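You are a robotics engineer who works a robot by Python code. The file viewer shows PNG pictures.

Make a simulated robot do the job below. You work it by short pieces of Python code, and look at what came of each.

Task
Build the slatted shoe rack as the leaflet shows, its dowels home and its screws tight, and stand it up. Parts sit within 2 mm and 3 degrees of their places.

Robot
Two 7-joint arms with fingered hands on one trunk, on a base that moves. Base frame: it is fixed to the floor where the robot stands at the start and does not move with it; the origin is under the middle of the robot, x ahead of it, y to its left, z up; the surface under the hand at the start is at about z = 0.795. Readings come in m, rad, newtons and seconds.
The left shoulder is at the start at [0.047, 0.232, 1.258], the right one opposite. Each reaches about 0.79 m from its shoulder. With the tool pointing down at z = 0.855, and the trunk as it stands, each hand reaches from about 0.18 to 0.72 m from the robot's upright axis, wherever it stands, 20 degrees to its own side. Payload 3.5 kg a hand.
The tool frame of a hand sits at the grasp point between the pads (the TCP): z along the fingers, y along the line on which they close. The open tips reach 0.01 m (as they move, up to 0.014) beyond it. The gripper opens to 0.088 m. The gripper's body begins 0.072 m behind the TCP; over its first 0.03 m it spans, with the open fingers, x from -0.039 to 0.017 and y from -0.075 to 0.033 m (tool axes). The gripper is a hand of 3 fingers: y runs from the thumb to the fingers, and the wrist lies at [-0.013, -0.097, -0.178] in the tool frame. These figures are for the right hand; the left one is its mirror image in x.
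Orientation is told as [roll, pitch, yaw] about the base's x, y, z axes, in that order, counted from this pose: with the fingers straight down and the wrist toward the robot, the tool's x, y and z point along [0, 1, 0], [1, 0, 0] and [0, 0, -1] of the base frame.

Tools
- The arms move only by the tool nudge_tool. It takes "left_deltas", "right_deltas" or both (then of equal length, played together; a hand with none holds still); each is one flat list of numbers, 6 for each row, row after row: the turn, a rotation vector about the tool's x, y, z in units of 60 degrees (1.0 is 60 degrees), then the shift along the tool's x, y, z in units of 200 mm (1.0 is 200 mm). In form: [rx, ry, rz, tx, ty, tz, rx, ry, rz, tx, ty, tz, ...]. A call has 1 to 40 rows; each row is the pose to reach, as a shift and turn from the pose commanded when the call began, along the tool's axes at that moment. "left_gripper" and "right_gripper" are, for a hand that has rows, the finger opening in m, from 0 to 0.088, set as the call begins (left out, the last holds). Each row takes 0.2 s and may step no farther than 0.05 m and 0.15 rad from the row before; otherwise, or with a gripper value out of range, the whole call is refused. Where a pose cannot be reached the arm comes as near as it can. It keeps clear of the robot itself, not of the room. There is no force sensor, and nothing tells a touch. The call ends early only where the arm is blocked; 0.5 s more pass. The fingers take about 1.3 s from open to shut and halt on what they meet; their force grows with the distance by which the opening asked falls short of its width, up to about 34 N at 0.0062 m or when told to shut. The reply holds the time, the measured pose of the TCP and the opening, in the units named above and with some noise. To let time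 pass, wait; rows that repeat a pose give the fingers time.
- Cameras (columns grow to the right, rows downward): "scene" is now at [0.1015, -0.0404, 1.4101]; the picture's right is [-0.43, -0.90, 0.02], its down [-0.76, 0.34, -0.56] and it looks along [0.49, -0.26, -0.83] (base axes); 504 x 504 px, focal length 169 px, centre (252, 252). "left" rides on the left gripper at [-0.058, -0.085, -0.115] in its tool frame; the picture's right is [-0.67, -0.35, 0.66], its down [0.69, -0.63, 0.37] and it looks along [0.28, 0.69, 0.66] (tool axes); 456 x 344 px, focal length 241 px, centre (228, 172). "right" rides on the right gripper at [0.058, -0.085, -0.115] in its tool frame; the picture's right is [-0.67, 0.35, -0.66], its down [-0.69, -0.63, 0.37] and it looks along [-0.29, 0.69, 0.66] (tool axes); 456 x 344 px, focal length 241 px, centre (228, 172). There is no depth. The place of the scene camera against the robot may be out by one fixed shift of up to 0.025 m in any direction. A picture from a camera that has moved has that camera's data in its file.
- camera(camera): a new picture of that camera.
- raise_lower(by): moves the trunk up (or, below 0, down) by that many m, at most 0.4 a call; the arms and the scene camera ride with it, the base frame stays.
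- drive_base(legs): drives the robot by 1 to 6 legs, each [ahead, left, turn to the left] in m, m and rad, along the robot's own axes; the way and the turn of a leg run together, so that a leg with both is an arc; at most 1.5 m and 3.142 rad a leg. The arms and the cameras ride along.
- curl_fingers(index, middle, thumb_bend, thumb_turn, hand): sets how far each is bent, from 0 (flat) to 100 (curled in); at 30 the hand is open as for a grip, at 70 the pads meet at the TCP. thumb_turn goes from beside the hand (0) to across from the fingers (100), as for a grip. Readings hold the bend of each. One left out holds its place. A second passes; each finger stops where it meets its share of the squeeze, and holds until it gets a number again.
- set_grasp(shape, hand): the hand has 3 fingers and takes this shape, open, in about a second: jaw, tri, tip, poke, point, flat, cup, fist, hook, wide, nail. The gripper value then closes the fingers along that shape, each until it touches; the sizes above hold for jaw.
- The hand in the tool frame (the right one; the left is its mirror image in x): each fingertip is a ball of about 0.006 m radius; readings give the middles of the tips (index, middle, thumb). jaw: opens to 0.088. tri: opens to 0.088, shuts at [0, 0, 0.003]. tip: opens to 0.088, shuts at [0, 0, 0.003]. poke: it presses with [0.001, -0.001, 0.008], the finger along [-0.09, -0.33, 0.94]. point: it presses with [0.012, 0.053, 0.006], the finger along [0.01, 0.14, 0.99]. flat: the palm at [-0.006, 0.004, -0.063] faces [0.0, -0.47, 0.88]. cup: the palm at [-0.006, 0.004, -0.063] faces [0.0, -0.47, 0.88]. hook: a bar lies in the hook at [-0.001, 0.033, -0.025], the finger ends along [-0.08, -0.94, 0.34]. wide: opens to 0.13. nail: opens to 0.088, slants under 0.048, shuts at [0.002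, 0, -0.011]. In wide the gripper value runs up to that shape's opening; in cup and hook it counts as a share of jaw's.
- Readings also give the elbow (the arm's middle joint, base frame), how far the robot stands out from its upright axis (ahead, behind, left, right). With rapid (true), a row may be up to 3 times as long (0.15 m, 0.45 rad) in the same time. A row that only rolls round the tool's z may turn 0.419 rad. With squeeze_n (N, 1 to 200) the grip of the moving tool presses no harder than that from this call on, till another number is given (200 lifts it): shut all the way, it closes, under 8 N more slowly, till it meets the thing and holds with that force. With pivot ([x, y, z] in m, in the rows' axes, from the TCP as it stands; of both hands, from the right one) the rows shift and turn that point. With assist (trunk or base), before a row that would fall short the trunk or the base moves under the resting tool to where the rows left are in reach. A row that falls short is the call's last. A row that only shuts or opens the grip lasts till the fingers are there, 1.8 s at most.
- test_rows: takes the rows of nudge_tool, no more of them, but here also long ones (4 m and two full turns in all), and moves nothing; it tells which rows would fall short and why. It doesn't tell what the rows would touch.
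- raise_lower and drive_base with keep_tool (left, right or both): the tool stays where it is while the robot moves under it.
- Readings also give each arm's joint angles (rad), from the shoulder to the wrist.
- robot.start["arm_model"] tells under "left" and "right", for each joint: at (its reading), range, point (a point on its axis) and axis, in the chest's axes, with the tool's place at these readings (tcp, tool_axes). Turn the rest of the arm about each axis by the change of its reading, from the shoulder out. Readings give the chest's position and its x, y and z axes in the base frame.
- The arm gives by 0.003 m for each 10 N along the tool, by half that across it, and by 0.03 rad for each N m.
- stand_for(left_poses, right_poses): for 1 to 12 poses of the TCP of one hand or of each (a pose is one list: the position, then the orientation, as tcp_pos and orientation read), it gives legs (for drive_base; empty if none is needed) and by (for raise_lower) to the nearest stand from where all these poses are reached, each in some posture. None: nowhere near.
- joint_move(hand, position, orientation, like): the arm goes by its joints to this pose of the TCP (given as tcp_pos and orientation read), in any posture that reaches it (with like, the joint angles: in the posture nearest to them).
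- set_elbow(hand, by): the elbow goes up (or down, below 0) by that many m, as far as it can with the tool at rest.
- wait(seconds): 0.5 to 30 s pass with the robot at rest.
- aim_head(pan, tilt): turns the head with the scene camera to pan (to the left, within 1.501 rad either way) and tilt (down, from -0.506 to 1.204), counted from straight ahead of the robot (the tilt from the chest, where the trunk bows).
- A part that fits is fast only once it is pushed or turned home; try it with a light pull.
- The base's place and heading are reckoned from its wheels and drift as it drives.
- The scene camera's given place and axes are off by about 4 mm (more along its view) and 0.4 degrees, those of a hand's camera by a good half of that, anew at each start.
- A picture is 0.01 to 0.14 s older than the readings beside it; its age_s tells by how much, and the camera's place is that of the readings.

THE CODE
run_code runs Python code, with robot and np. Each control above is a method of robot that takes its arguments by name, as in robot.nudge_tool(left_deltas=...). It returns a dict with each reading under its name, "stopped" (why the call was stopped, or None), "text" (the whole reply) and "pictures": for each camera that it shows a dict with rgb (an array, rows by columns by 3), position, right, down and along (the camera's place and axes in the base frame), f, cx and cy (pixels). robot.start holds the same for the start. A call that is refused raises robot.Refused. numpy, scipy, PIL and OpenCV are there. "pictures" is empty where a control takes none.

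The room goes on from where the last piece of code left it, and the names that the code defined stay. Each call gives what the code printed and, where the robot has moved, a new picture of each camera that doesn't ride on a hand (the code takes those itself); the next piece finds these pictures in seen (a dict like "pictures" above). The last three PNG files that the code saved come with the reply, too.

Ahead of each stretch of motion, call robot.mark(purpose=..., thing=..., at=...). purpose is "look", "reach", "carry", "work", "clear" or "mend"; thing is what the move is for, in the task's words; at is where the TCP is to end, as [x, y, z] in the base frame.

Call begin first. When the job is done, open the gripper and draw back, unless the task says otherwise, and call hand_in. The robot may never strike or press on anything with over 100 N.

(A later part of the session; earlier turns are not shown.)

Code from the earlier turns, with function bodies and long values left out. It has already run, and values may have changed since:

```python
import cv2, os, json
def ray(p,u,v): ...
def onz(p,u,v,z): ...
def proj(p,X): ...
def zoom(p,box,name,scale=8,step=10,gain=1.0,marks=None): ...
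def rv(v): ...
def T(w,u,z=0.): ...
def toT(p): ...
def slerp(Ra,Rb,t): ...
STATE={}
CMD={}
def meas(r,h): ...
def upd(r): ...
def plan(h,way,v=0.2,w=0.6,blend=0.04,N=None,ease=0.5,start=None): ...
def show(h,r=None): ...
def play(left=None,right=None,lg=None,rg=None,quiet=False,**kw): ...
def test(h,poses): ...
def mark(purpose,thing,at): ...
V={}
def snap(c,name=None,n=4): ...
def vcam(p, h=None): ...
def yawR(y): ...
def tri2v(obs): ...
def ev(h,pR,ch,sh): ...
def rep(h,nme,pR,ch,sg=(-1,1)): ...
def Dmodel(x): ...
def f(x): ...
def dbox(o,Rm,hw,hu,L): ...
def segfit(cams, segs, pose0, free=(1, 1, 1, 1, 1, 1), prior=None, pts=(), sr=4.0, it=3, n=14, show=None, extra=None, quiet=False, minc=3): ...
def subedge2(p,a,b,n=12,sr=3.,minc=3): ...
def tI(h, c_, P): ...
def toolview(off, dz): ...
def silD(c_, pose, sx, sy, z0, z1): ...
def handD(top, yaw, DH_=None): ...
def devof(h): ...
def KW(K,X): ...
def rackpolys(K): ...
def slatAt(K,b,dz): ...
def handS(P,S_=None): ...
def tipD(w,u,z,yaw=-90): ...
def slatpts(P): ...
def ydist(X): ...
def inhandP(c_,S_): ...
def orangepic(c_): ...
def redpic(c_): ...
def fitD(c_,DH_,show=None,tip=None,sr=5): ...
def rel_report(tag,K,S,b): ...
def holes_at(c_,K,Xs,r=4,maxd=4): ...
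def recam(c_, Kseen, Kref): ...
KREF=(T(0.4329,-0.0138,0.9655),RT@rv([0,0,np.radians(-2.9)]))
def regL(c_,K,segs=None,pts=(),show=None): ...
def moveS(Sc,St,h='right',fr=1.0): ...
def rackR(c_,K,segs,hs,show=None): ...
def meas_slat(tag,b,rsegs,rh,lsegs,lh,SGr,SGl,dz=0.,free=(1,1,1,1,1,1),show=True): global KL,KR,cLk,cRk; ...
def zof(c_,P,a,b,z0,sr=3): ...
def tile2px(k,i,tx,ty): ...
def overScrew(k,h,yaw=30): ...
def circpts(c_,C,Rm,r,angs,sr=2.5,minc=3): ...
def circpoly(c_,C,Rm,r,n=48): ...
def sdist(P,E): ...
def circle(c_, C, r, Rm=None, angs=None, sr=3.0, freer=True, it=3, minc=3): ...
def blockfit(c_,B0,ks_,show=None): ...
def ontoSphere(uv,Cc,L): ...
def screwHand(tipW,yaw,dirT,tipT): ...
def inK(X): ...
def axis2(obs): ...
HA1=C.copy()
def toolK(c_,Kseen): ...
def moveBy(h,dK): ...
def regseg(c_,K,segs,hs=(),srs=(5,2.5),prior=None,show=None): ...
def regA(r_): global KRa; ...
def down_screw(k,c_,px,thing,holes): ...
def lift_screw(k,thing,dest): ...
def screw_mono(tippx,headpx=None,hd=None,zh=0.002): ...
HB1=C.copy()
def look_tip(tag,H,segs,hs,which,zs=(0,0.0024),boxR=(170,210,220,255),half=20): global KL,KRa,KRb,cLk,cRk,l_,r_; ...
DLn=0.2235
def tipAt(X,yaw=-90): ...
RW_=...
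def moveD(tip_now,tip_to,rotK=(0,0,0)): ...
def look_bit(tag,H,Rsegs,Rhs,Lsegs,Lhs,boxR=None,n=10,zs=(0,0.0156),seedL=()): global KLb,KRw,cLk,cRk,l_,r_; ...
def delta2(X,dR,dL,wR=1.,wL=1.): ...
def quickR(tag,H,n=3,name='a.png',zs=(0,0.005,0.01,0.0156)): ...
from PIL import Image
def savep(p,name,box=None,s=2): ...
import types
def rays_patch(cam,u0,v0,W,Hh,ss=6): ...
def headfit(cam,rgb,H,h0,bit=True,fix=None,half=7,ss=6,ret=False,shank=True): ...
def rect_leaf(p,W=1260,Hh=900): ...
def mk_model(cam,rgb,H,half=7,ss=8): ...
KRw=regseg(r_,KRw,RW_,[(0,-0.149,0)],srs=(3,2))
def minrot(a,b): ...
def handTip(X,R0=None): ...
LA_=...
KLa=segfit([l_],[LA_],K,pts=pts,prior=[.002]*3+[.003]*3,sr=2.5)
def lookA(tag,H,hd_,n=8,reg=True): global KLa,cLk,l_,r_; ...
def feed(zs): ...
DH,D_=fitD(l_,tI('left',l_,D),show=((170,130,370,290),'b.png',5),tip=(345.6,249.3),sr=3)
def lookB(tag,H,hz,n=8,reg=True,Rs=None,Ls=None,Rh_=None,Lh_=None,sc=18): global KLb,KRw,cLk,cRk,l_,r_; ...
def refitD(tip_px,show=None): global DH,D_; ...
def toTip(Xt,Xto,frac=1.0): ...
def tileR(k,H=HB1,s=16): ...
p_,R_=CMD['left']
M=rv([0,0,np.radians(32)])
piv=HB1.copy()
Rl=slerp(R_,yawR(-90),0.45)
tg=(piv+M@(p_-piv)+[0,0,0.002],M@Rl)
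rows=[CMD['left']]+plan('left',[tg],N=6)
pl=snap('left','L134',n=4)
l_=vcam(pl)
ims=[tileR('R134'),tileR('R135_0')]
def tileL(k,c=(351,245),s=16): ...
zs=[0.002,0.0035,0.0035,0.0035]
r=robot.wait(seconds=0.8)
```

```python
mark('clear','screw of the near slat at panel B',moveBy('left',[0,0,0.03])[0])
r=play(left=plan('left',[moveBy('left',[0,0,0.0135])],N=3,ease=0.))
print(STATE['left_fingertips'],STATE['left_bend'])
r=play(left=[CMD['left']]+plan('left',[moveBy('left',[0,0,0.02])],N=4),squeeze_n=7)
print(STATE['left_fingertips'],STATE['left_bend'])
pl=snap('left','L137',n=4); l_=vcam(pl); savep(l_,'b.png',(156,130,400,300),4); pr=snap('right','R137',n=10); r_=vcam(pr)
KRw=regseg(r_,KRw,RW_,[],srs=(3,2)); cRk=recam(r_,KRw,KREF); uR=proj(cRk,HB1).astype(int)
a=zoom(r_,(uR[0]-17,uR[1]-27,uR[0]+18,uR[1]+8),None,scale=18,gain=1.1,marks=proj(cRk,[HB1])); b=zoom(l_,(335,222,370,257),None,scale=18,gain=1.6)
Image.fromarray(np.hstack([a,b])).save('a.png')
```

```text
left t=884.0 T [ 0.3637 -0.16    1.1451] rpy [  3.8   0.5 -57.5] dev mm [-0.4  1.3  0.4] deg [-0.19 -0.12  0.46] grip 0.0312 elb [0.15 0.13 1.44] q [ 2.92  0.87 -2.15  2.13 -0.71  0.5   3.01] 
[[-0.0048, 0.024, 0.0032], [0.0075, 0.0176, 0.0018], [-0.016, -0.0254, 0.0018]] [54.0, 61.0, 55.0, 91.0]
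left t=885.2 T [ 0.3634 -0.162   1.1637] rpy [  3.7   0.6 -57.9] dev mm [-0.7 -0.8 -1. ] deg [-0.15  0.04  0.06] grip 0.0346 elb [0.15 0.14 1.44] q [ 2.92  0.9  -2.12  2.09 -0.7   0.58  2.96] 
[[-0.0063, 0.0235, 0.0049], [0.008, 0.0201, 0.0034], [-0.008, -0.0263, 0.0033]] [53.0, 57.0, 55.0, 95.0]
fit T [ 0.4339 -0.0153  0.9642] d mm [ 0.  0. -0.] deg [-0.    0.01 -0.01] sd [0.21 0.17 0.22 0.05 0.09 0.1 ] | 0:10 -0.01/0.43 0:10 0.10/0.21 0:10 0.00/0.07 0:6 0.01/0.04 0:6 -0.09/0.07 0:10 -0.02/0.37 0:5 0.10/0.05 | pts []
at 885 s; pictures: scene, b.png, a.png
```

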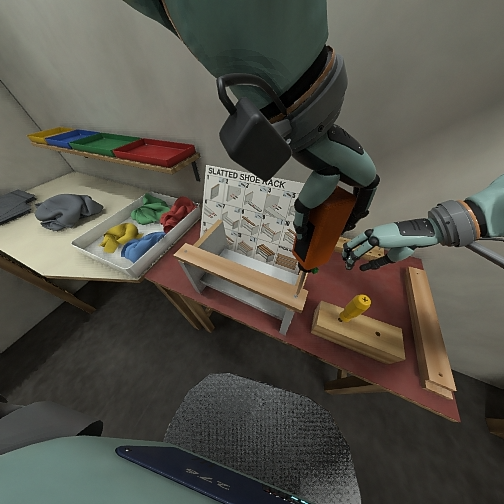

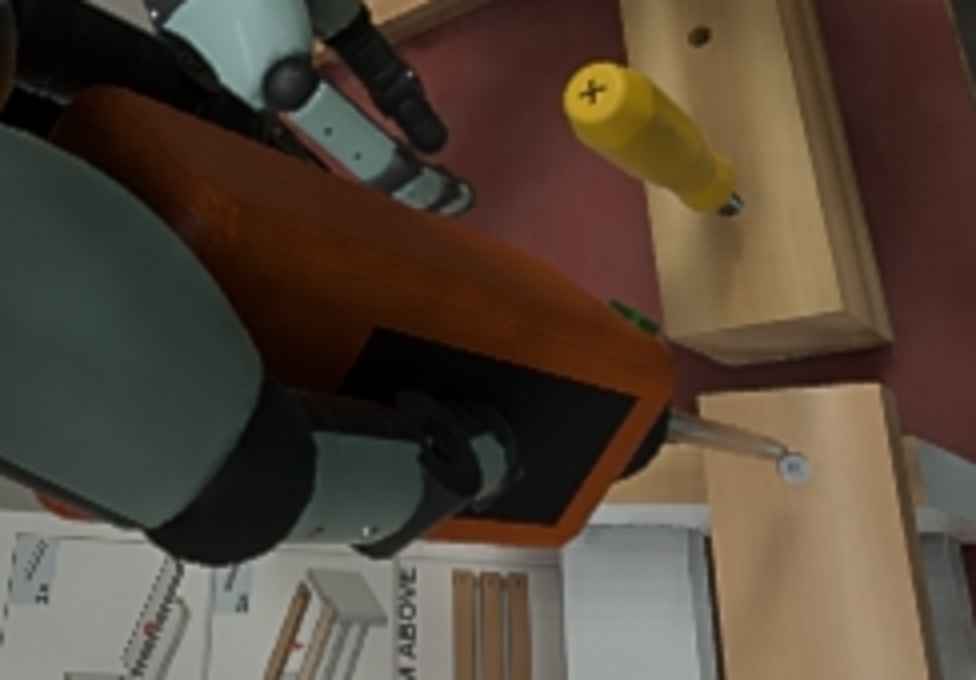

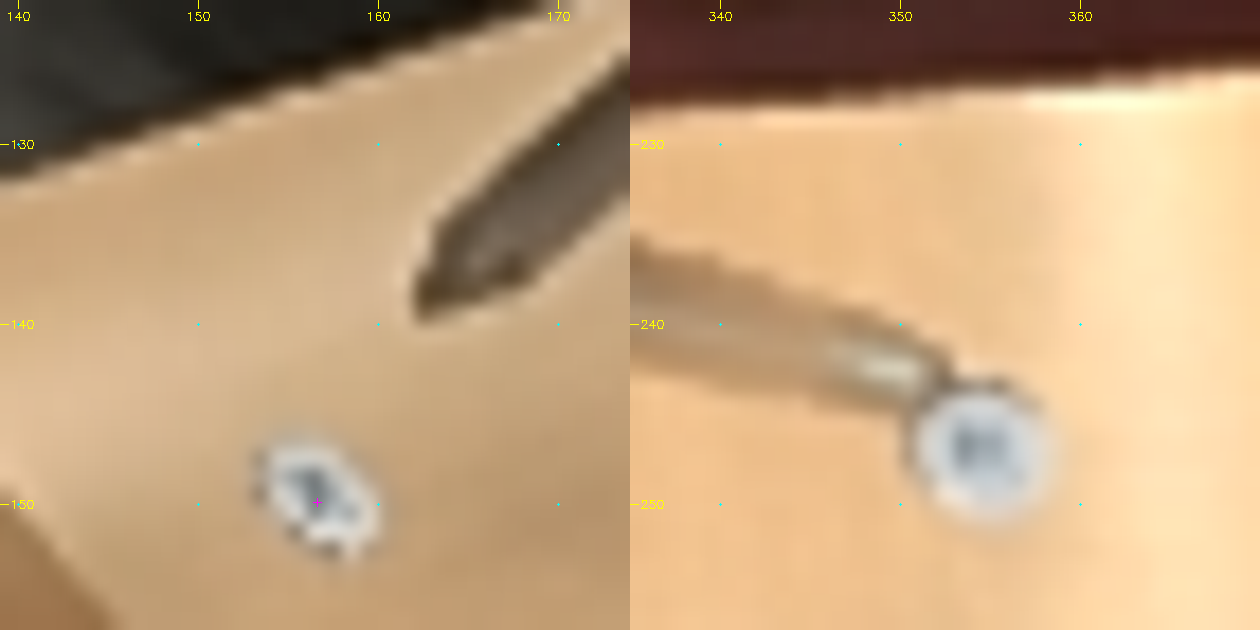

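```python
refitD((352.3,243.6))
# register the left camera by the screw head and the slat's end
def recam_pt(c_,X,uv):
    q=dict(c_); o,d=ray(c_,*uv); t=(X-o)@d; q['position']=np.array(c_['position'])+(X-(o+d*t)); return q
cLk=recam_pt(l_,HB1,(354.7,247.0))
Xt,e1=tri2v([(cRk,(162.2,139.5)),(cLk,(352.3,243.6))]); print('tip',inK(Xt).round(4),e1)
tipH=l_['tool'][1].T@(Xt-l_['tool'][0]); print(tipH)
R0=CMD['left'][1]; Rn=rv([0,0,np.radians(-37)])@R0
way=[handTip(KW(KREF,[-0.068,-0.11,0.036]),slerp(R0,Rn,0.15)),handTip(KW(KREF,[-0.068,0.12,0.034]),Rn),handTip(HA1+[0,0,0.008],Rn)]
rows=plan('left',way,v=0.16,blend=0.015); print(len(rows)); test('left',rows)
mark('carry','power driver to the screw of the near slat at panel A',way[-1][0])
r=play(left=rows)
print(STATE['left_fingertips'],STATE['left_bend'])
def lookA(tag,H,hz,n=8,reg=True,Ls=None):
    global r_,l_,KLa,cLk,KRw,cRk
    pr=snap('right','R'+tag,n=n); pl=snap('left','L'+tag,n=n); r_=vcam(pr); l_=vcam(pl)
    if reg:
        K=segfit([l_],[Ls or LA_],KLa,prior=[.002]*3+[.003]*3,sr=3.5,quiet=True,it=2)
        KLa=segfit([l_],[Ls or LA_],K,prior=[.002]*3+[.003]*3,sr=2.5)
        KRw=regseg(r_,KRw,RW_,[],srs=(3,2)); cRk=recam(r_,KRw,KREF)
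    cLk=recam(l_,KLa,KREF); mk_=[H,H+[0,0,hz]]
    uR=proj(cRk,H).astype(int); uL=proj(cLk,H).astype(int)
    a=zoom(r_,(uR[0]-10,uR[1]-22,uR[0]+20,uR[1]+8),None,scale=21,gain=1.1,marks=proj(cRk,mk_)); b=zoom(l_,(uL[0]-20,uL[1]-17,uL[0]+10,uL[1]+13),None,scale=21,gain=1.6,marks=proj(cLk,mk_))
    Image.fromarray(np.hstack([a,b])).save('a.png')
lookA('138',HA1,0.008)
```

```text
fit T [ 0.3623 -0.1592  1.2141] d mm [-0.   0.   0.1] deg [-0.01 -0.01  0.02] sd [0.42 0.27 0.55 0.1  0.12 0.28] | 0:4 -0.01/0.07 0:6 0.04/0.15 0:10 -0.02/0.22 1:10 0.04/0.67 | pts [[-0.1, -0.0]]
top in tool [ 0.0039 -0.0035 -0.0502] axis in tool [-0.098  0.01   0.995] twist 14.3 axis T [0.028 0.018 0.999] tip T [ 0.3561 -0.1631  0.9907] px [352.2 243.6]
tip [-0.0705 -0.1514  0.0292] [[0.2, 0.1], [0.2, -0.1]]
[-0.01790117 -0.00326877  0.16823305]
12
every row is in reach
left fingertips at the last pose, as now bent (base frame): [[0.382, -0.002, 1.151], [0.397, -0.003, 1.154], [0.399, 0.046, 1.152]]
left t=888.7 T [0.3724 0.1322 1.1554] rpy [  5.6   0.5 -95.1] dev mm [-1.5 -0.9 -1.2] deg [  5.04  -3.39 -75.  ] grip 0.0345 elb [0.1  0.32 1.3 ] q [ 2.45  1.62 -2.    1.82 -0.99  1.64  1.32] 
[[-0.0059, 0.023, 0.0036], [0.008, 0.0201, 0.0034], [-0.0068, -0.0279, 0.0028]] [54.0, 57.0, 55.0, 96.0]
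fit T [ 0.434  -0.0145  0.9695] d mm [-0.3 -0.3  0.9] deg [ 0.04 -0.03  0.13] sd [0.32 0.56 1.91 0.12 0.17 0.1 ] | 0:2 -0.06/0.29 0:6 0.51/1.06 0:6 -0.03/0.94 0:12 0.04/0.80 0:2 0.06/0.05 | pts []
fit T [ 0.4315 -0.017   0.9643] d mm [-0.5 -2.3  2.6] deg [-0.39 -0.33  0.  ] sd [0.59 0.59 1.05 0.18 0.41 0.19] | 0:3 -0.38/0.67 0:8 0.17/0.86 0:1 0.10/0.00 0:2 -0.05/0.37 0:3 -0.07/0.56 0:7 -0.42/0.85 | pts []
at 889 s; pictures: scene, a.png
```

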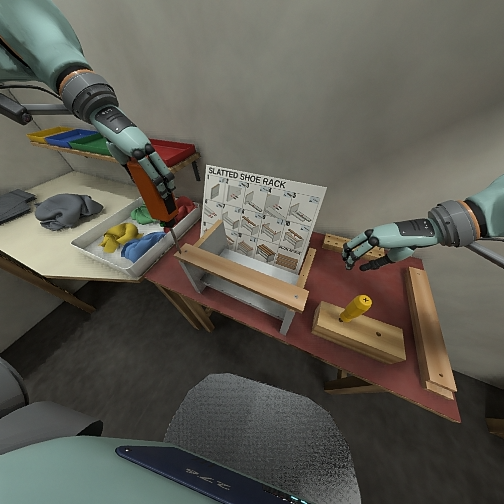

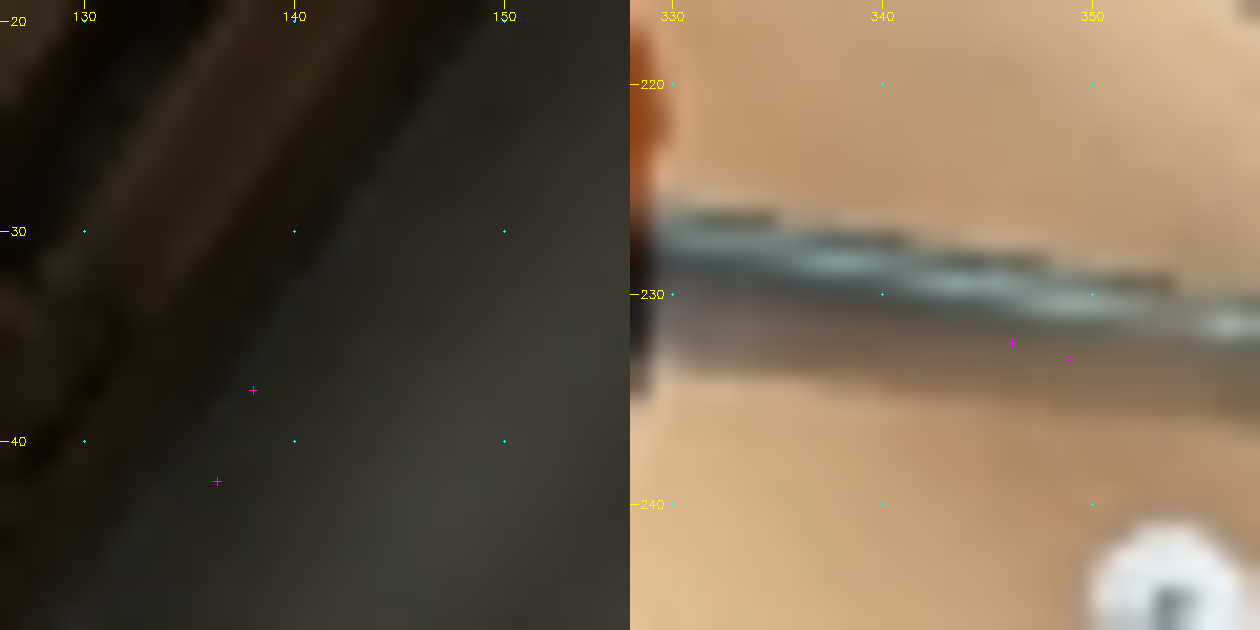

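```python
R0=np.array([[0,1,0],[1,0,0],[0,0,-1.]])
import dis
def gl_used(f):
    out=set()
    def rec(co):
        for i in dis.get_instructions(co):
            if i.opname in('LOAD_GLOBAL','LOAD_NAME'): out.add(i.argval)
        for c in co.co_consts:
            if hasattr(c,'co_code'): rec(c)
    rec(f.__code__); return out
mine=set('a b d D J K M R1 Rn Rl tg piv ax p_ R_ p1 way rows ims ks zs hd pts P3 s res fR fL HL HR out img m tiles cands X u z Hh W u2 u3 d1 d2 best H p k rr p0_ dv uR uL r2 feed rk dark h0 R0 time im i r pr pl e1 e2 Xt Xh dxy mk_ top_now LA_ LAh KLa lookA lookB tileR tileL toTip minrot handTip refitD savep headfit mk_model rays_patch rect_leaf gaussian_filter least_squares Image types ims2 res_ DH2 D_ tipH'.split())
for n_,f_ in list(globals().items()):
    if isinstance(f_,types.FunctionType) and f_.__globals__ is globals():
        c_=gl_used(f_)&mine-{'least_squares','Image'}
        if c_: print(n_,c_)
show('left'); show('right')
```

```text
res {'fL', 'fR', 'dark'}
o2R {'R0'}
R2o {'R0'}
tipcircle {'gaussian_filter'}
edgepts {'gaussian_filter'}
radial {'gaussian_filter'}
outline_pts {'gaussian_filter'}
darkline {'gaussian_filter'}
resid {'a'}
dowel_axis {'gaussian_filter'}
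subedge {'gaussian_filter'}
railtop {'gaussian_filter'}
subedge2 {'gaussian_filter'}
tile2px {'best'}
circpts {'gaussian_filter'}
headfit {'gaussian_filter', 'rays_patch'}
mk_model {'gaussian_filter', 'rays_patch'}
fR {'gaussian_filter'}
fL {'gaussian_filter'}
handTip {'tipH', 'minrot'}
lookA {'LA_', 'KLa'}
toTip {'minrot', 'D_'}
left t=888.7 T [0.3724 0.1322 1.1554] rpy [  5.6   0.5 -95.1] dev mm [-1.5 -0.9 -1.2] deg [-0.07  0.08 -0.2 ] grip 0.0345 elb [0.1  0.32 1.3 ] q [ 2.45  1.62 -2.    1.82 -0.99  1.64  1.32] 
right t=888.7 T [ 0.4282 -0.2475  1.0465] rpy [  0.2 -14.7 100. ] dev mm [-1.8  4.5  1.5] deg [-0.31  0.17  0.02] grip 0.0154 elb [ 0.33 -0.63  1.15] q [ 1.17  1.38 -0.77  2.13  2.52 -1.13 -0.39]
at 889 s; pictures: none, as the robot has not moved
```

```python
KLa=(KREF[0]+[0,0,0.001],KREF[1]); KRw=(T(0.4339,-0.0153,0.9642),KREF[1])
pr=snap('right','R138',n=2); r_=vcam(pr); KRw=regseg(r_,KRw,RW_,[],srs=(5,2.5))
lookA('138',HA1,0.008); savep(l_,'b.png',(156,130,400,300),4)
```

```text
fit T [ 0.4322 -0.0147  0.9647] d mm [-0.  0. -0.] deg [0.   0.   0.01] sd [0.21 0.17 0.22 0.05 0.1  0.11] | 0:10 0.10/0.49 0:10 0.15/0.27 0:10 0.01/0.07 0:6 0.00/0.06 0:6 -0.15/0.05 0:10 0.01/0.43 0:5 0.11/0.05 | pts []
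fit T [ 0.4318 -0.0156  0.9662] d mm [ 0.1 -0.   0. ] deg [ 0.    0.05 -0.  ] sd [0.21 0.12 0.35 0.05 0.12 0.04] | 0:14 0.09/0.16 0:14 -0.11/0.32 0:14 -0.06/0.51 0:14 -0.00/0.10 0:14 0.10/0.25 0:14 -0.01/0.38 | pts []
fit T [ 0.4322 -0.0147  0.9647] d mm [0. 0. 0.] deg [0.01 0.02 0.01] sd [0.21 0.17 0.22 0.05 0.1  0.11] | 0:10 0.09/0.44 0:10 0.14/0.27 0:10 0.03/0.08 0:6 0.02/0.05 0:6 -0.10/0.05 0:10 0.00/0.45 0:5 0.09/0.04 | pts []
at 889 s; pictures: a.png, b.png
```

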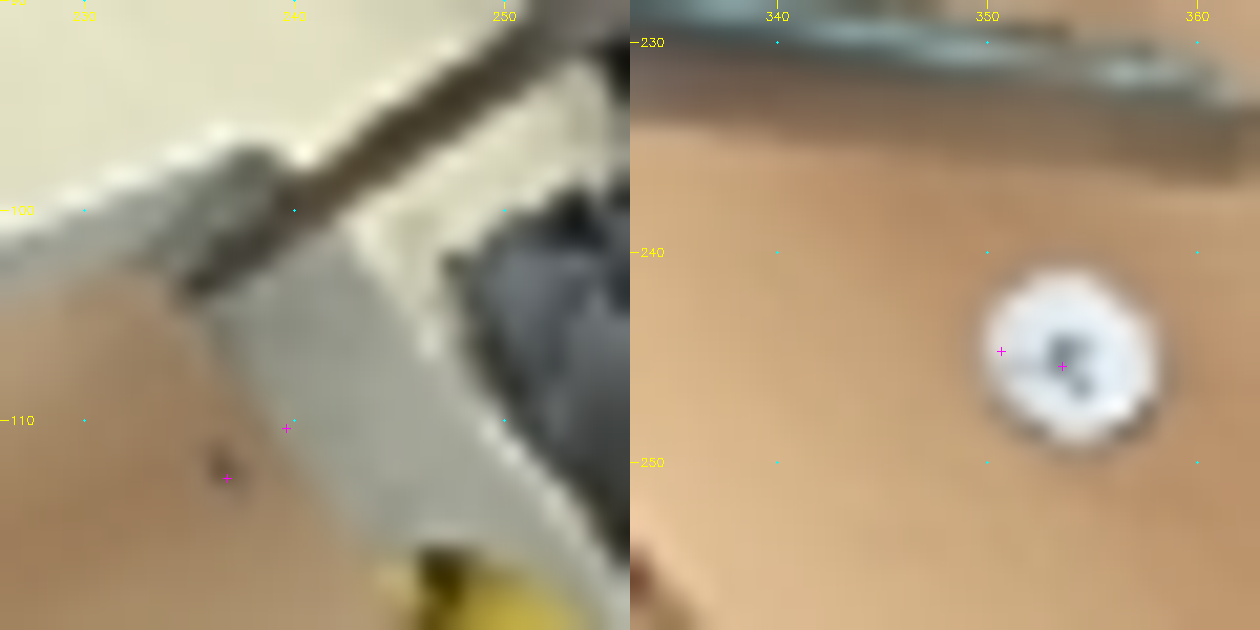

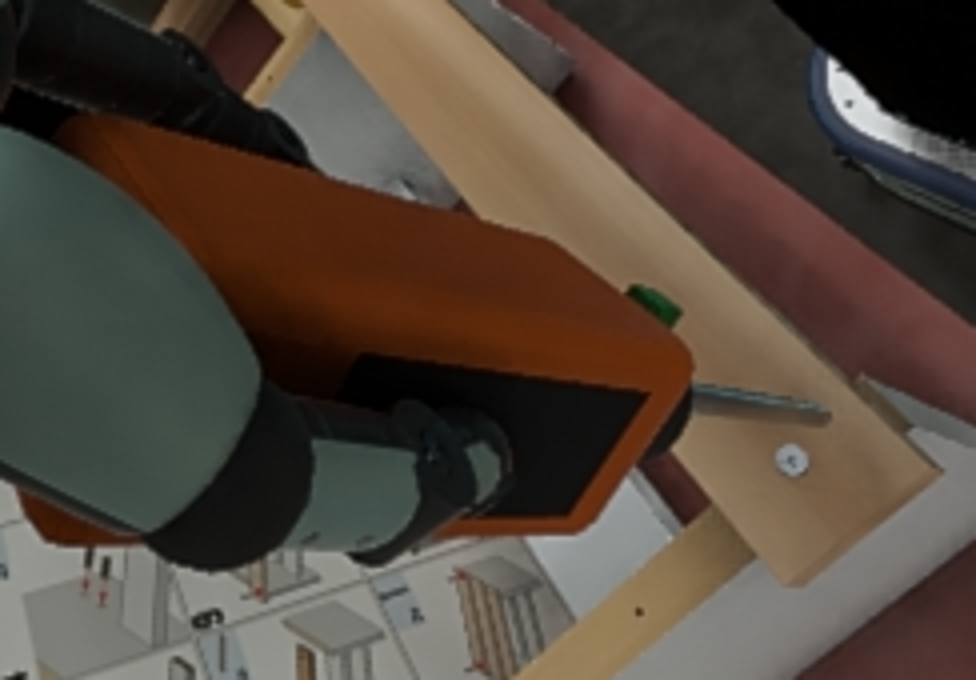

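```python
refitD((363.3,234.3),show=((170,130,380,290),'b.png',5))
Xt,e1=tri2v([(cRk,(234.5,104.1)),(cLk,(363.3,234.3))]); Xh=onz(cLk,353.9,245.2,HA1[2]+0.0003)
print('tip',inK(Xt).round(4),e1,'head',inK(Xh).round(4))
tipH=l_['tool'][1].T@(Xt-l_['tool'][0]); print(tipH)
tg=toTip(Xt,Xh+[0,0,0.004],frac=0.6)
mark('reach','screw of the near slat at panel A',tg[0])
r=play(left=plan('left',[tg],N=5),squeeze_n=10)
print(STATE['left_fingertips'],STATE['left_bend'])
lookA('139',HA1,0.004)
```

```text
fit T [0.3701 0.1386 1.2114] d mm [-1.   0.6  1. ] deg [-0.17 -0.22 -0.88] sd [0.39 0.75 0.9  0.18 0.2  0.47] | 0:2 0.02/0.25 0:6 0.06/0.92 0:10 0.05/0.27 1:2 -0.61/0.56 | pts [[0.1, -3.2]]
top in tool [ 0.0025 -0.0067 -0.056 ] axis in tool [-0.171  0.028  0.985] twist 2.6 axis T [0.077 0.013 0.997] tip T [0.3529 0.1358 0.9886] px [363.4 231.1]
tip [-0.0844  0.1489  0.0214] [[0.0, 0.0], [0.1, -0.1]] head [-0.068   0.1489  0.0143]
[-0.03299924 -0.00398041  0.16617287]
left t=890.2 T [0.3824 0.1309 1.1534] rpy [  8.    1.3 -95.1] dev mm [-0.  -0.  -0.8] deg [ 0.03  0.21 -0.18] grip 0.0354 elb [0.11 0.32 1.3 ] q [ 2.44  1.62 -1.99  1.83 -0.99  1.59  1.33] 
[[-0.0059, 0.023, 0.0036], [0.008, 0.0201, 0.0034], [-0.0087, -0.0267, 0.0014]] [54.0, 58.0, 55.0, 95.0]
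fit T [ 0.4333 -0.0152  0.9669] d mm [-0. -0.  0.] deg [ 0.01 -0.01 -0.  ] sd [0.19 0.12 0.35 0.05 0.11 0.04] | 0:14 0.13/0.16 0:14 -0.12/0.37 0:14 -0.07/0.53 0:14 -0.00/0.08 0:14 0.05/0.34 0:14 -0.08/0.36 | pts []
fit T [ 0.4322 -0.0147  0.9648] d mm [-0. -0.  0.] deg [ 0.01 -0.   -0.  ] sd [0.21 0.18 0.23 0.05 0.1  0.11] | 0:10 0.05/0.52 0:10 0.10/0.19 0:10 0.04/0.08 0:6 0.00/0.04 0:6 -0.11/0.05 0:10 -0.01/0.43 0:5 0.09/0.09 | pts []
at 890 s; pictures: scene, b.png, a.png
```

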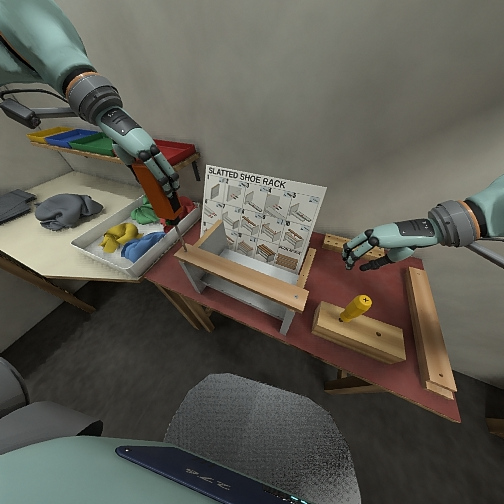

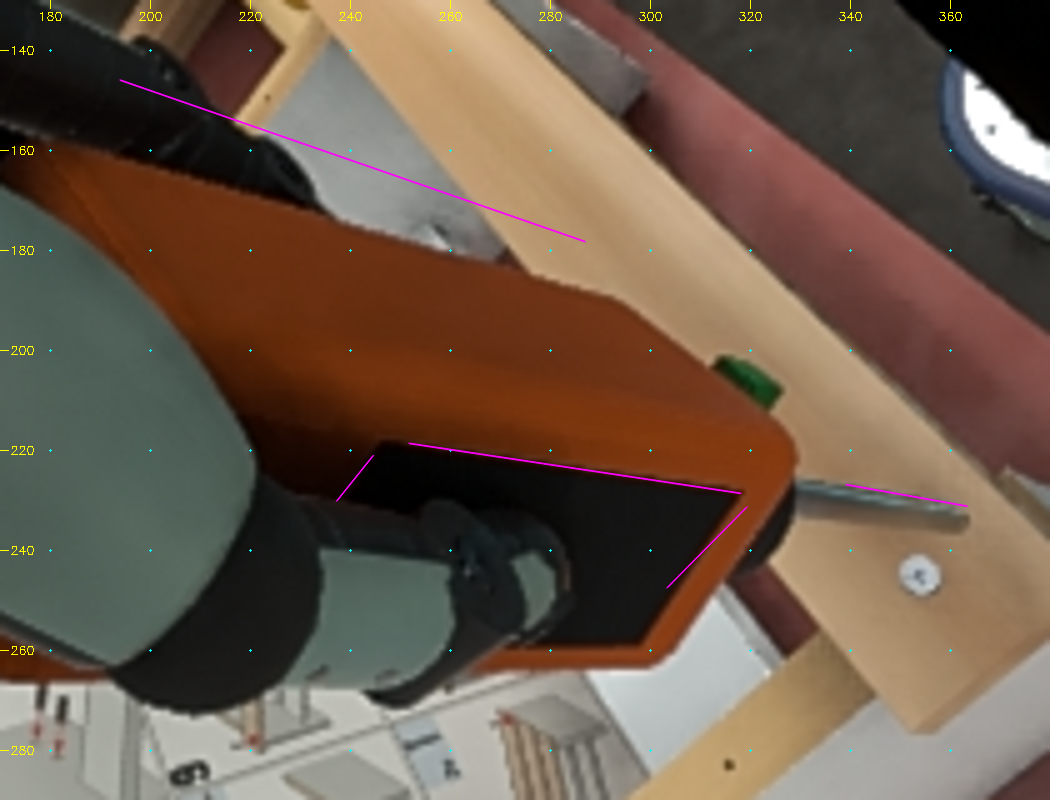

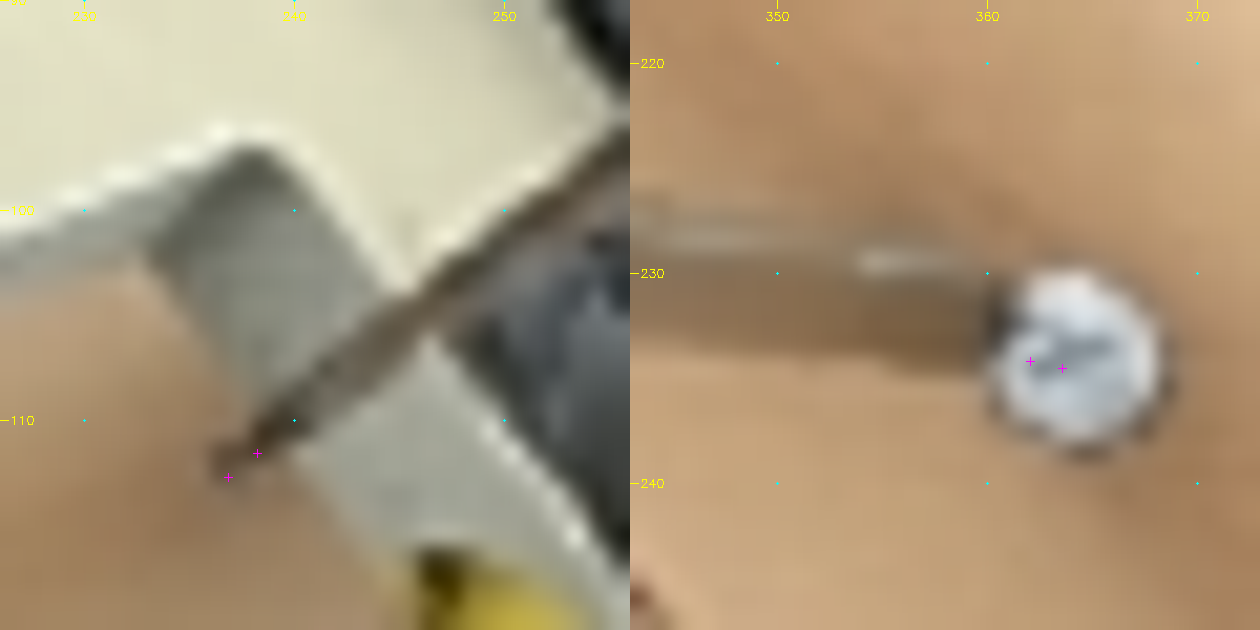

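```python
Xt,e1=tri2v([(cRk,(238.0,110.8)),(cLk,(361.4,232.7))]); Xh=onz(cLk,364.2,234.2,HA1[2]+0.0003)
print('tip',inK(Xt).round(4),e1,'head',inK(Xh).round(4)); d=inK(Xh)-inK(Xt); print(d)
r=play(left=plan('left',[moveBy('left',[d[0],d[1],d[2]+0.002]),moveBy('left',[d[0],d[1],d[2]-0.0035])],N=5,blend=0.001))
print(STATE['left_fingertips'],STATE['left_bend'])
lookA('140',HA1,0.004)
zoom(l_,(170,130,380,290),'b.png',scale=5,gain=1.6,step=20)
```

```text
tip [-0.0686  0.1476  0.019 ] [[0.1, 0.1], [0.2, -0.2]] head [-0.0683  0.149   0.0143]
[ 0.00034808  0.00146002 -0.00468155]
left t=891.3 T [0.3832 0.1319 1.1472] rpy [  8.    1.3 -95. ] dev mm [ 0.3 -0.5  1.2] deg [ 0.03  0.21 -0.06] grip 0.0358 elb [0.11 0.32 1.3 ] q [ 2.43  1.62 -2.    1.83 -0.99  1.57  1.33] 
[[-0.0061, 0.0229, 0.0032], [0.0074, 0.0188, 0.003], [-0.0102, -0.0263, 0.0021]] [54.0, 58.0, 55.0, 94.0]
fit T [ 0.4334 -0.0153  0.9667] d mm [ 0. -0. -0.] deg [ 0.    0.01 -0.  ] sd [0.19 0.11 0.31 0.05 0.11 0.04] | 0:14 0.10/0.19 0:14 -0.10/0.28 0:14 0.00/0.47 0:14 -0.01/0.08 0:14 0.04/0.18 0:14 -0.11/0.29 | pts []
fit T [ 0.4322 -0.0147  0.9648] d mm [-0. -0.  0.] deg [-0.   -0.01  0.01] sd [0.21 0.17 0.22 0.05 0.1  0.1 ] | 0:10 0.10/0.52 0:10 0.06/0.21 0:10 0.01/0.07 0:6 -0.02/0.04 0:6 -0.10/0.04 0:10 -0.03/0.40 0:5 0.11/0.05 | pts []
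at 891 s; pictures: scene, a.png, b.png
```

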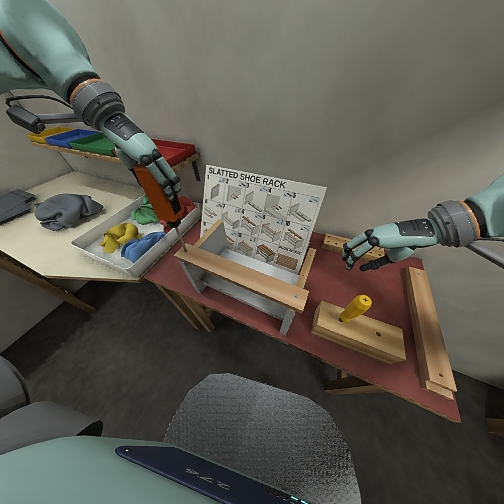

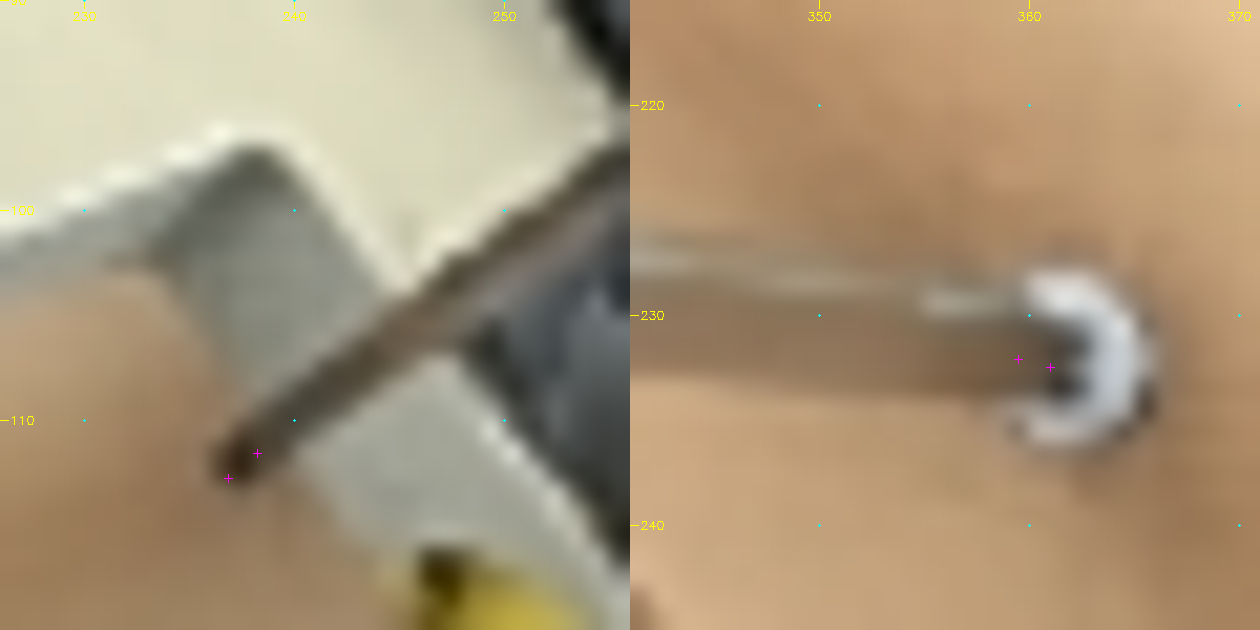

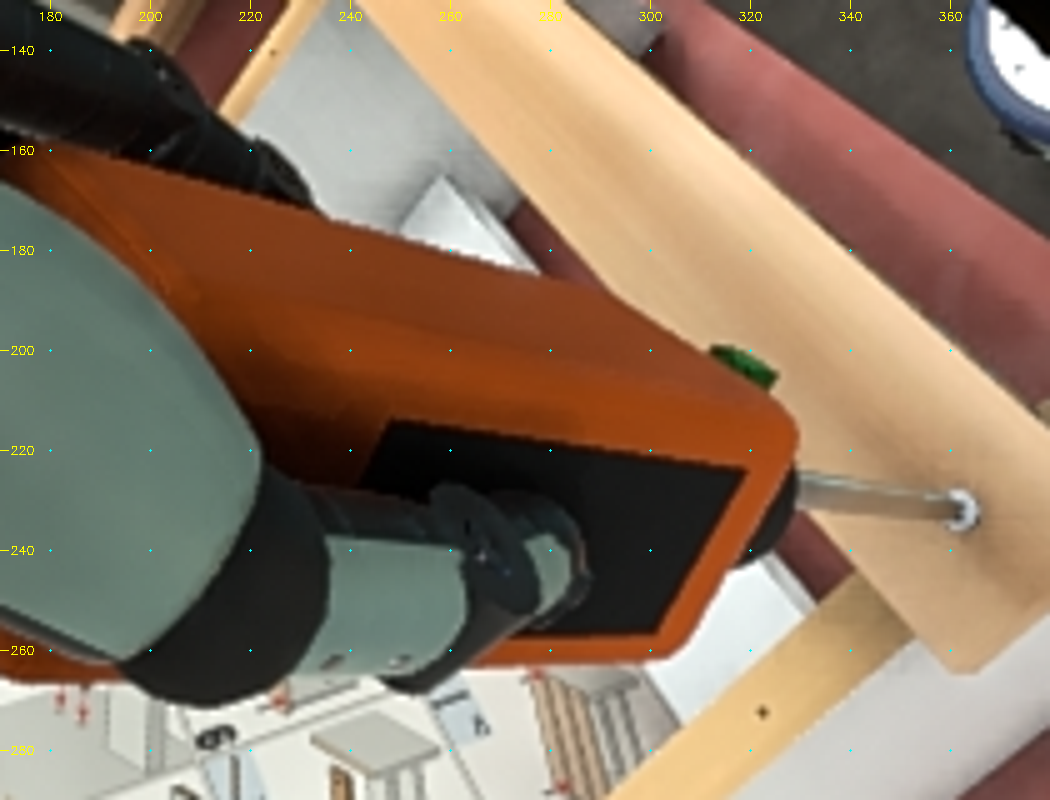

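```python
def fitD4(c1,c2,c3,tip,show=None):
    global DH,D_
    D=inhandP(l_,DH)
    P3=[(0,[-0.0126,0.0213,-0.0301],c1,0.5),(0,[-0.0126,0.0213,-0.095],c2,0.5),(0,[0,0,-DLn],tip,0.3)]+([(0,[0.0126,0.0213,-0.095],c3,0.5)] if c3 else [])
    D=segfit([l_],[[]],D,pts=P3,prior=[.008,.005,.005,.1,.1,.5],it=1,quiet=True)
    DH,D_=fitD(l_,tI('left',l_,D),show=show,tip=tip,sr=3)
fitD4((247.6,213.6),(319.6,223.8),(301.6,256.6),(361.3,231.8),show=((170,130,380,290),'b.png',5))
```

```text
fit T [0.3837 0.1372 1.1989] d mm [ 0.  -0.  -0.1] deg [ 0.01 -0.01  0.01] sd [0.25 0.46 0.55 0.15 0.14 0.27] | 0:3 -0.01/0.00 0:6 0.01/0.11 0:10 -0.00/0.14 1:10 0.40/0.84 | pts [[-0.2, 0.4]]
top in tool [ 0.0073 -0.0065 -0.0511] axis in tool [-0.18   0.036  0.983] twist 16.1 axis T [0.043 0.01  0.999] tip T [0.3741 0.135  0.9757] px [361.1 232.2]
at 891 s; pictures: b.png
```

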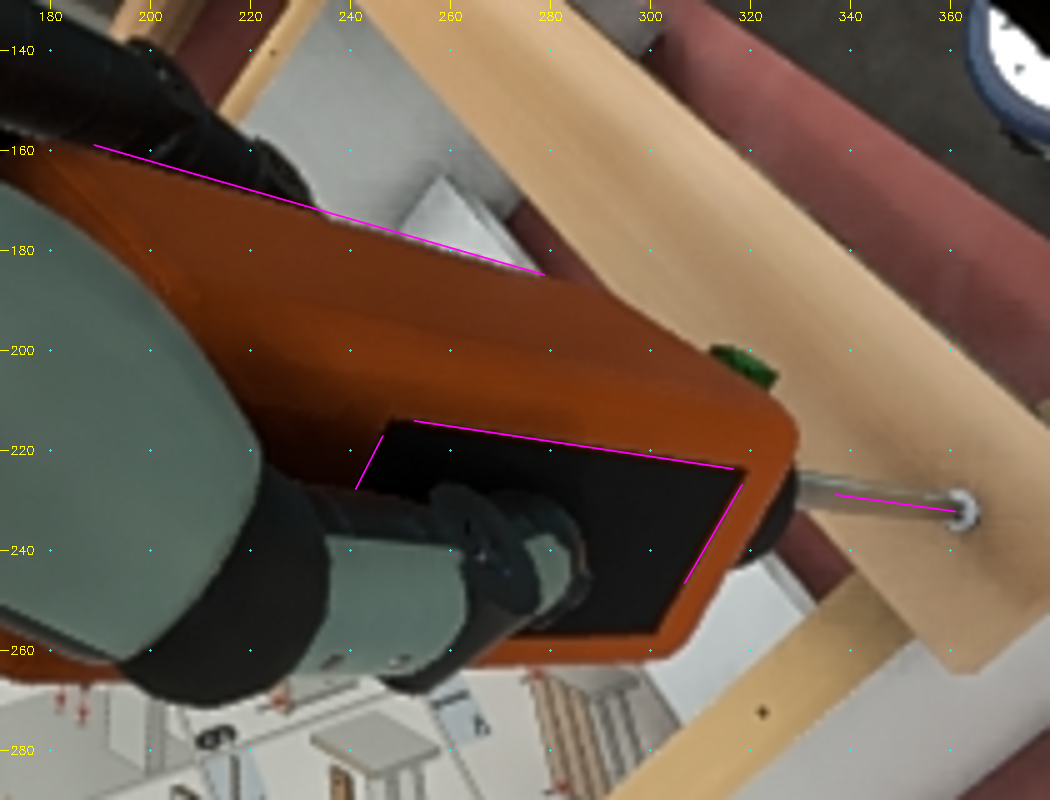

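```python
def square(dyaw,dz=0.001,off=(0.0,-0.0045,0)):
    p_,R_=CMD['left']; pm,Rm=meas(STATE,'left'); tip=D_[0]-D_[1][:,2]*DLn
    Rn_=rv([0,0,np.radians(dyaw)])@minrot(R_[:,2],np.array([0,0,-1.]))@R_
    q=tip-Rn_@np.array(off); q[2]=p_[2]+dz+0.5*(1-D_[1][2,2]**2)*0.17
    return (q,Rn_)
tg=square(18,dz=0.0015); print(toT(tg[0]))
mark('work','screw of the near slat at panel A',tg[0]+[0,0,-0.012])
r=play(left=[CMD['left']]+plan('left',[tg],N=5),squeeze_n=2.5)
print(STATE['left_fingertips'],STATE['left_bend'])
lookA('141',HA1,0.004,n=3,reg=False)
zoom(l_,(170,130,380,290),'b.png',scale=5,gain=1.6,step=20)
```

```text
[0.37514124 0.13065463 1.14764361]
left t=893.0 T [0.3749 0.132  1.1465] rpy [  0.2  -0.1 -77.2] dev mm [-0.2  1.3 -1.1] deg [-0.   -0.24 -0.22] grip 0.0362 elb [0.09 0.32 1.3 ] q [ 2.48  1.66 -2.05  1.88 -0.99  1.48  1.71] 
[[-0.0066, 0.023, 0.0039], [0.0067, 0.0217, 0.003], [-0.0015, -0.0294, 0.0031]] [54.0, 56.0, 52.0, 99.0]
at 893 s; pictures: scene, a.png, b.png
```

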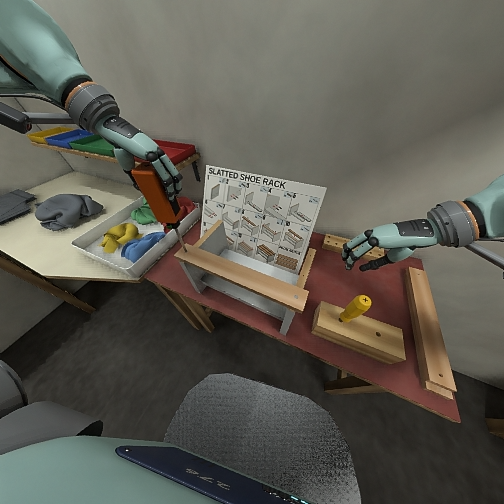

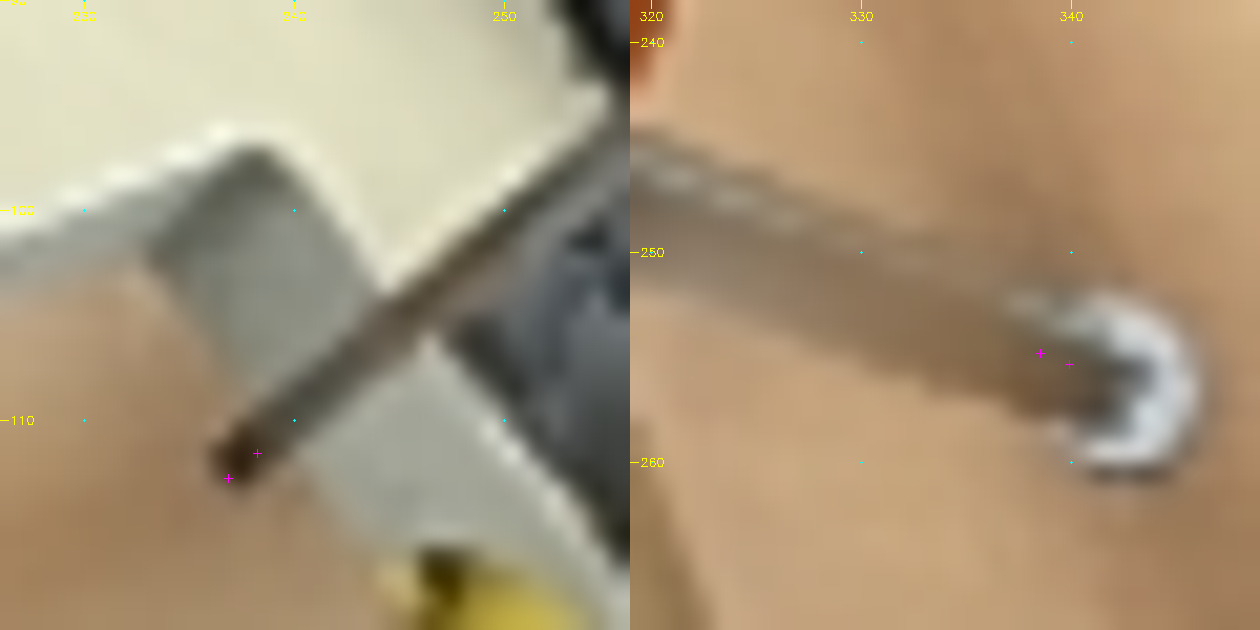

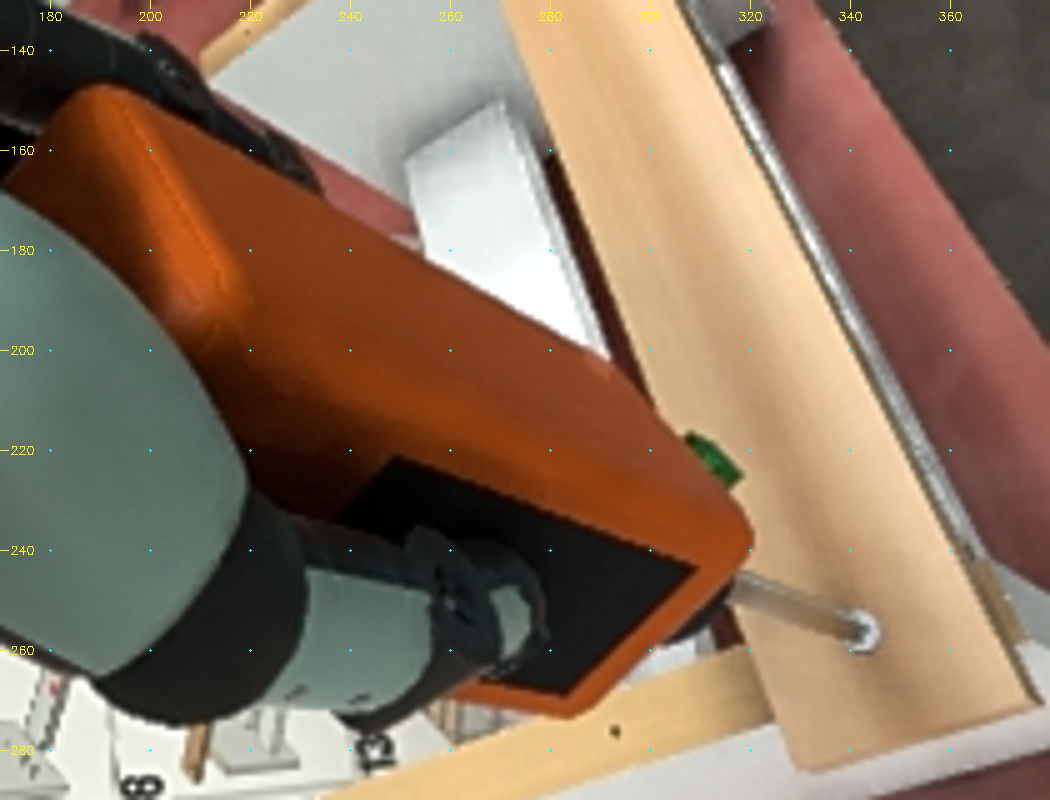

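```python
zs=[0,0.002,0.006,0.010,0.013,0.015,0.0165,0.017,0.017]
r=play(left=feed(zs),squeeze_n=23)
print(STATE['left_fingertips'],STATE['left_bend'])
snap('left','L142_0',n=2)
for i in (1,2):
    r=robot.wait(seconds=0.7); upd(r); show('left'); print(STATE['left_fingertips']); snap('left','L142_%d'%i,n=3)
Image.fromarray(np.hstack([tileL(k,c=(342,256)) for k in ('L141','L142_0','L142_1','L142_2')])).save('a.png')
savep(V['L142_2'],'b.png',(156,130,400,300),4)
```

```text
left t=894.9 T [0.3752 0.1274 1.1445] rpy [  0.7  -0.2 -75.7] dev mm [ 0.  -3.3 13.9] deg [-0.   -0.71  1.27] grip 0.0307 elb [0.09 0.33 1.3 ] q [ 2.47  1.67 -2.04  1.9  -0.99  1.44  1.74] 
[[-0.0052, 0.0226, 0.0029], [0.0091, 0.0159, 0.0018], [-0.0198, -0.0238, 0.0018]] [54.0, 62.0, 55.0, 88.0]
left t=895.6 T [0.3752 0.1274 1.1443] rpy [  0.6  -0.2 -75.7] dev mm [ 0.  -3.3 13.7] deg [-0.03 -0.6   1.27] grip 0.0307 elb [0.09 0.32 1.3 ] q [ 2.47  1.67 -2.04  1.9  -0.99  1.44  1.74] 
[[-0.0052, 0.0226, 0.0029], [0.0082, 0.0171, 0.0024], [-0.0175, -0.0236, 0.0008]]
left t=896.3 T [0.3752 0.1274 1.1442] rpy [  0.6  -0.2 -75.7] dev mm [ 0.  -3.3 13.6] deg [-0.03 -0.6   1.27] grip 0.0308 elb [0.09 0.32 1.3 ] q [ 2.47  1.67 -2.04  1.9  -0.99  1.44  1.74] 
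[[-0.0048, 0.0244, 0.0025], [0.0082, 0.0171, 0.0024], [-0.0175, -0.0236, 0.0008]]
at 896 s; pictures: scene, a.png, b.png
```

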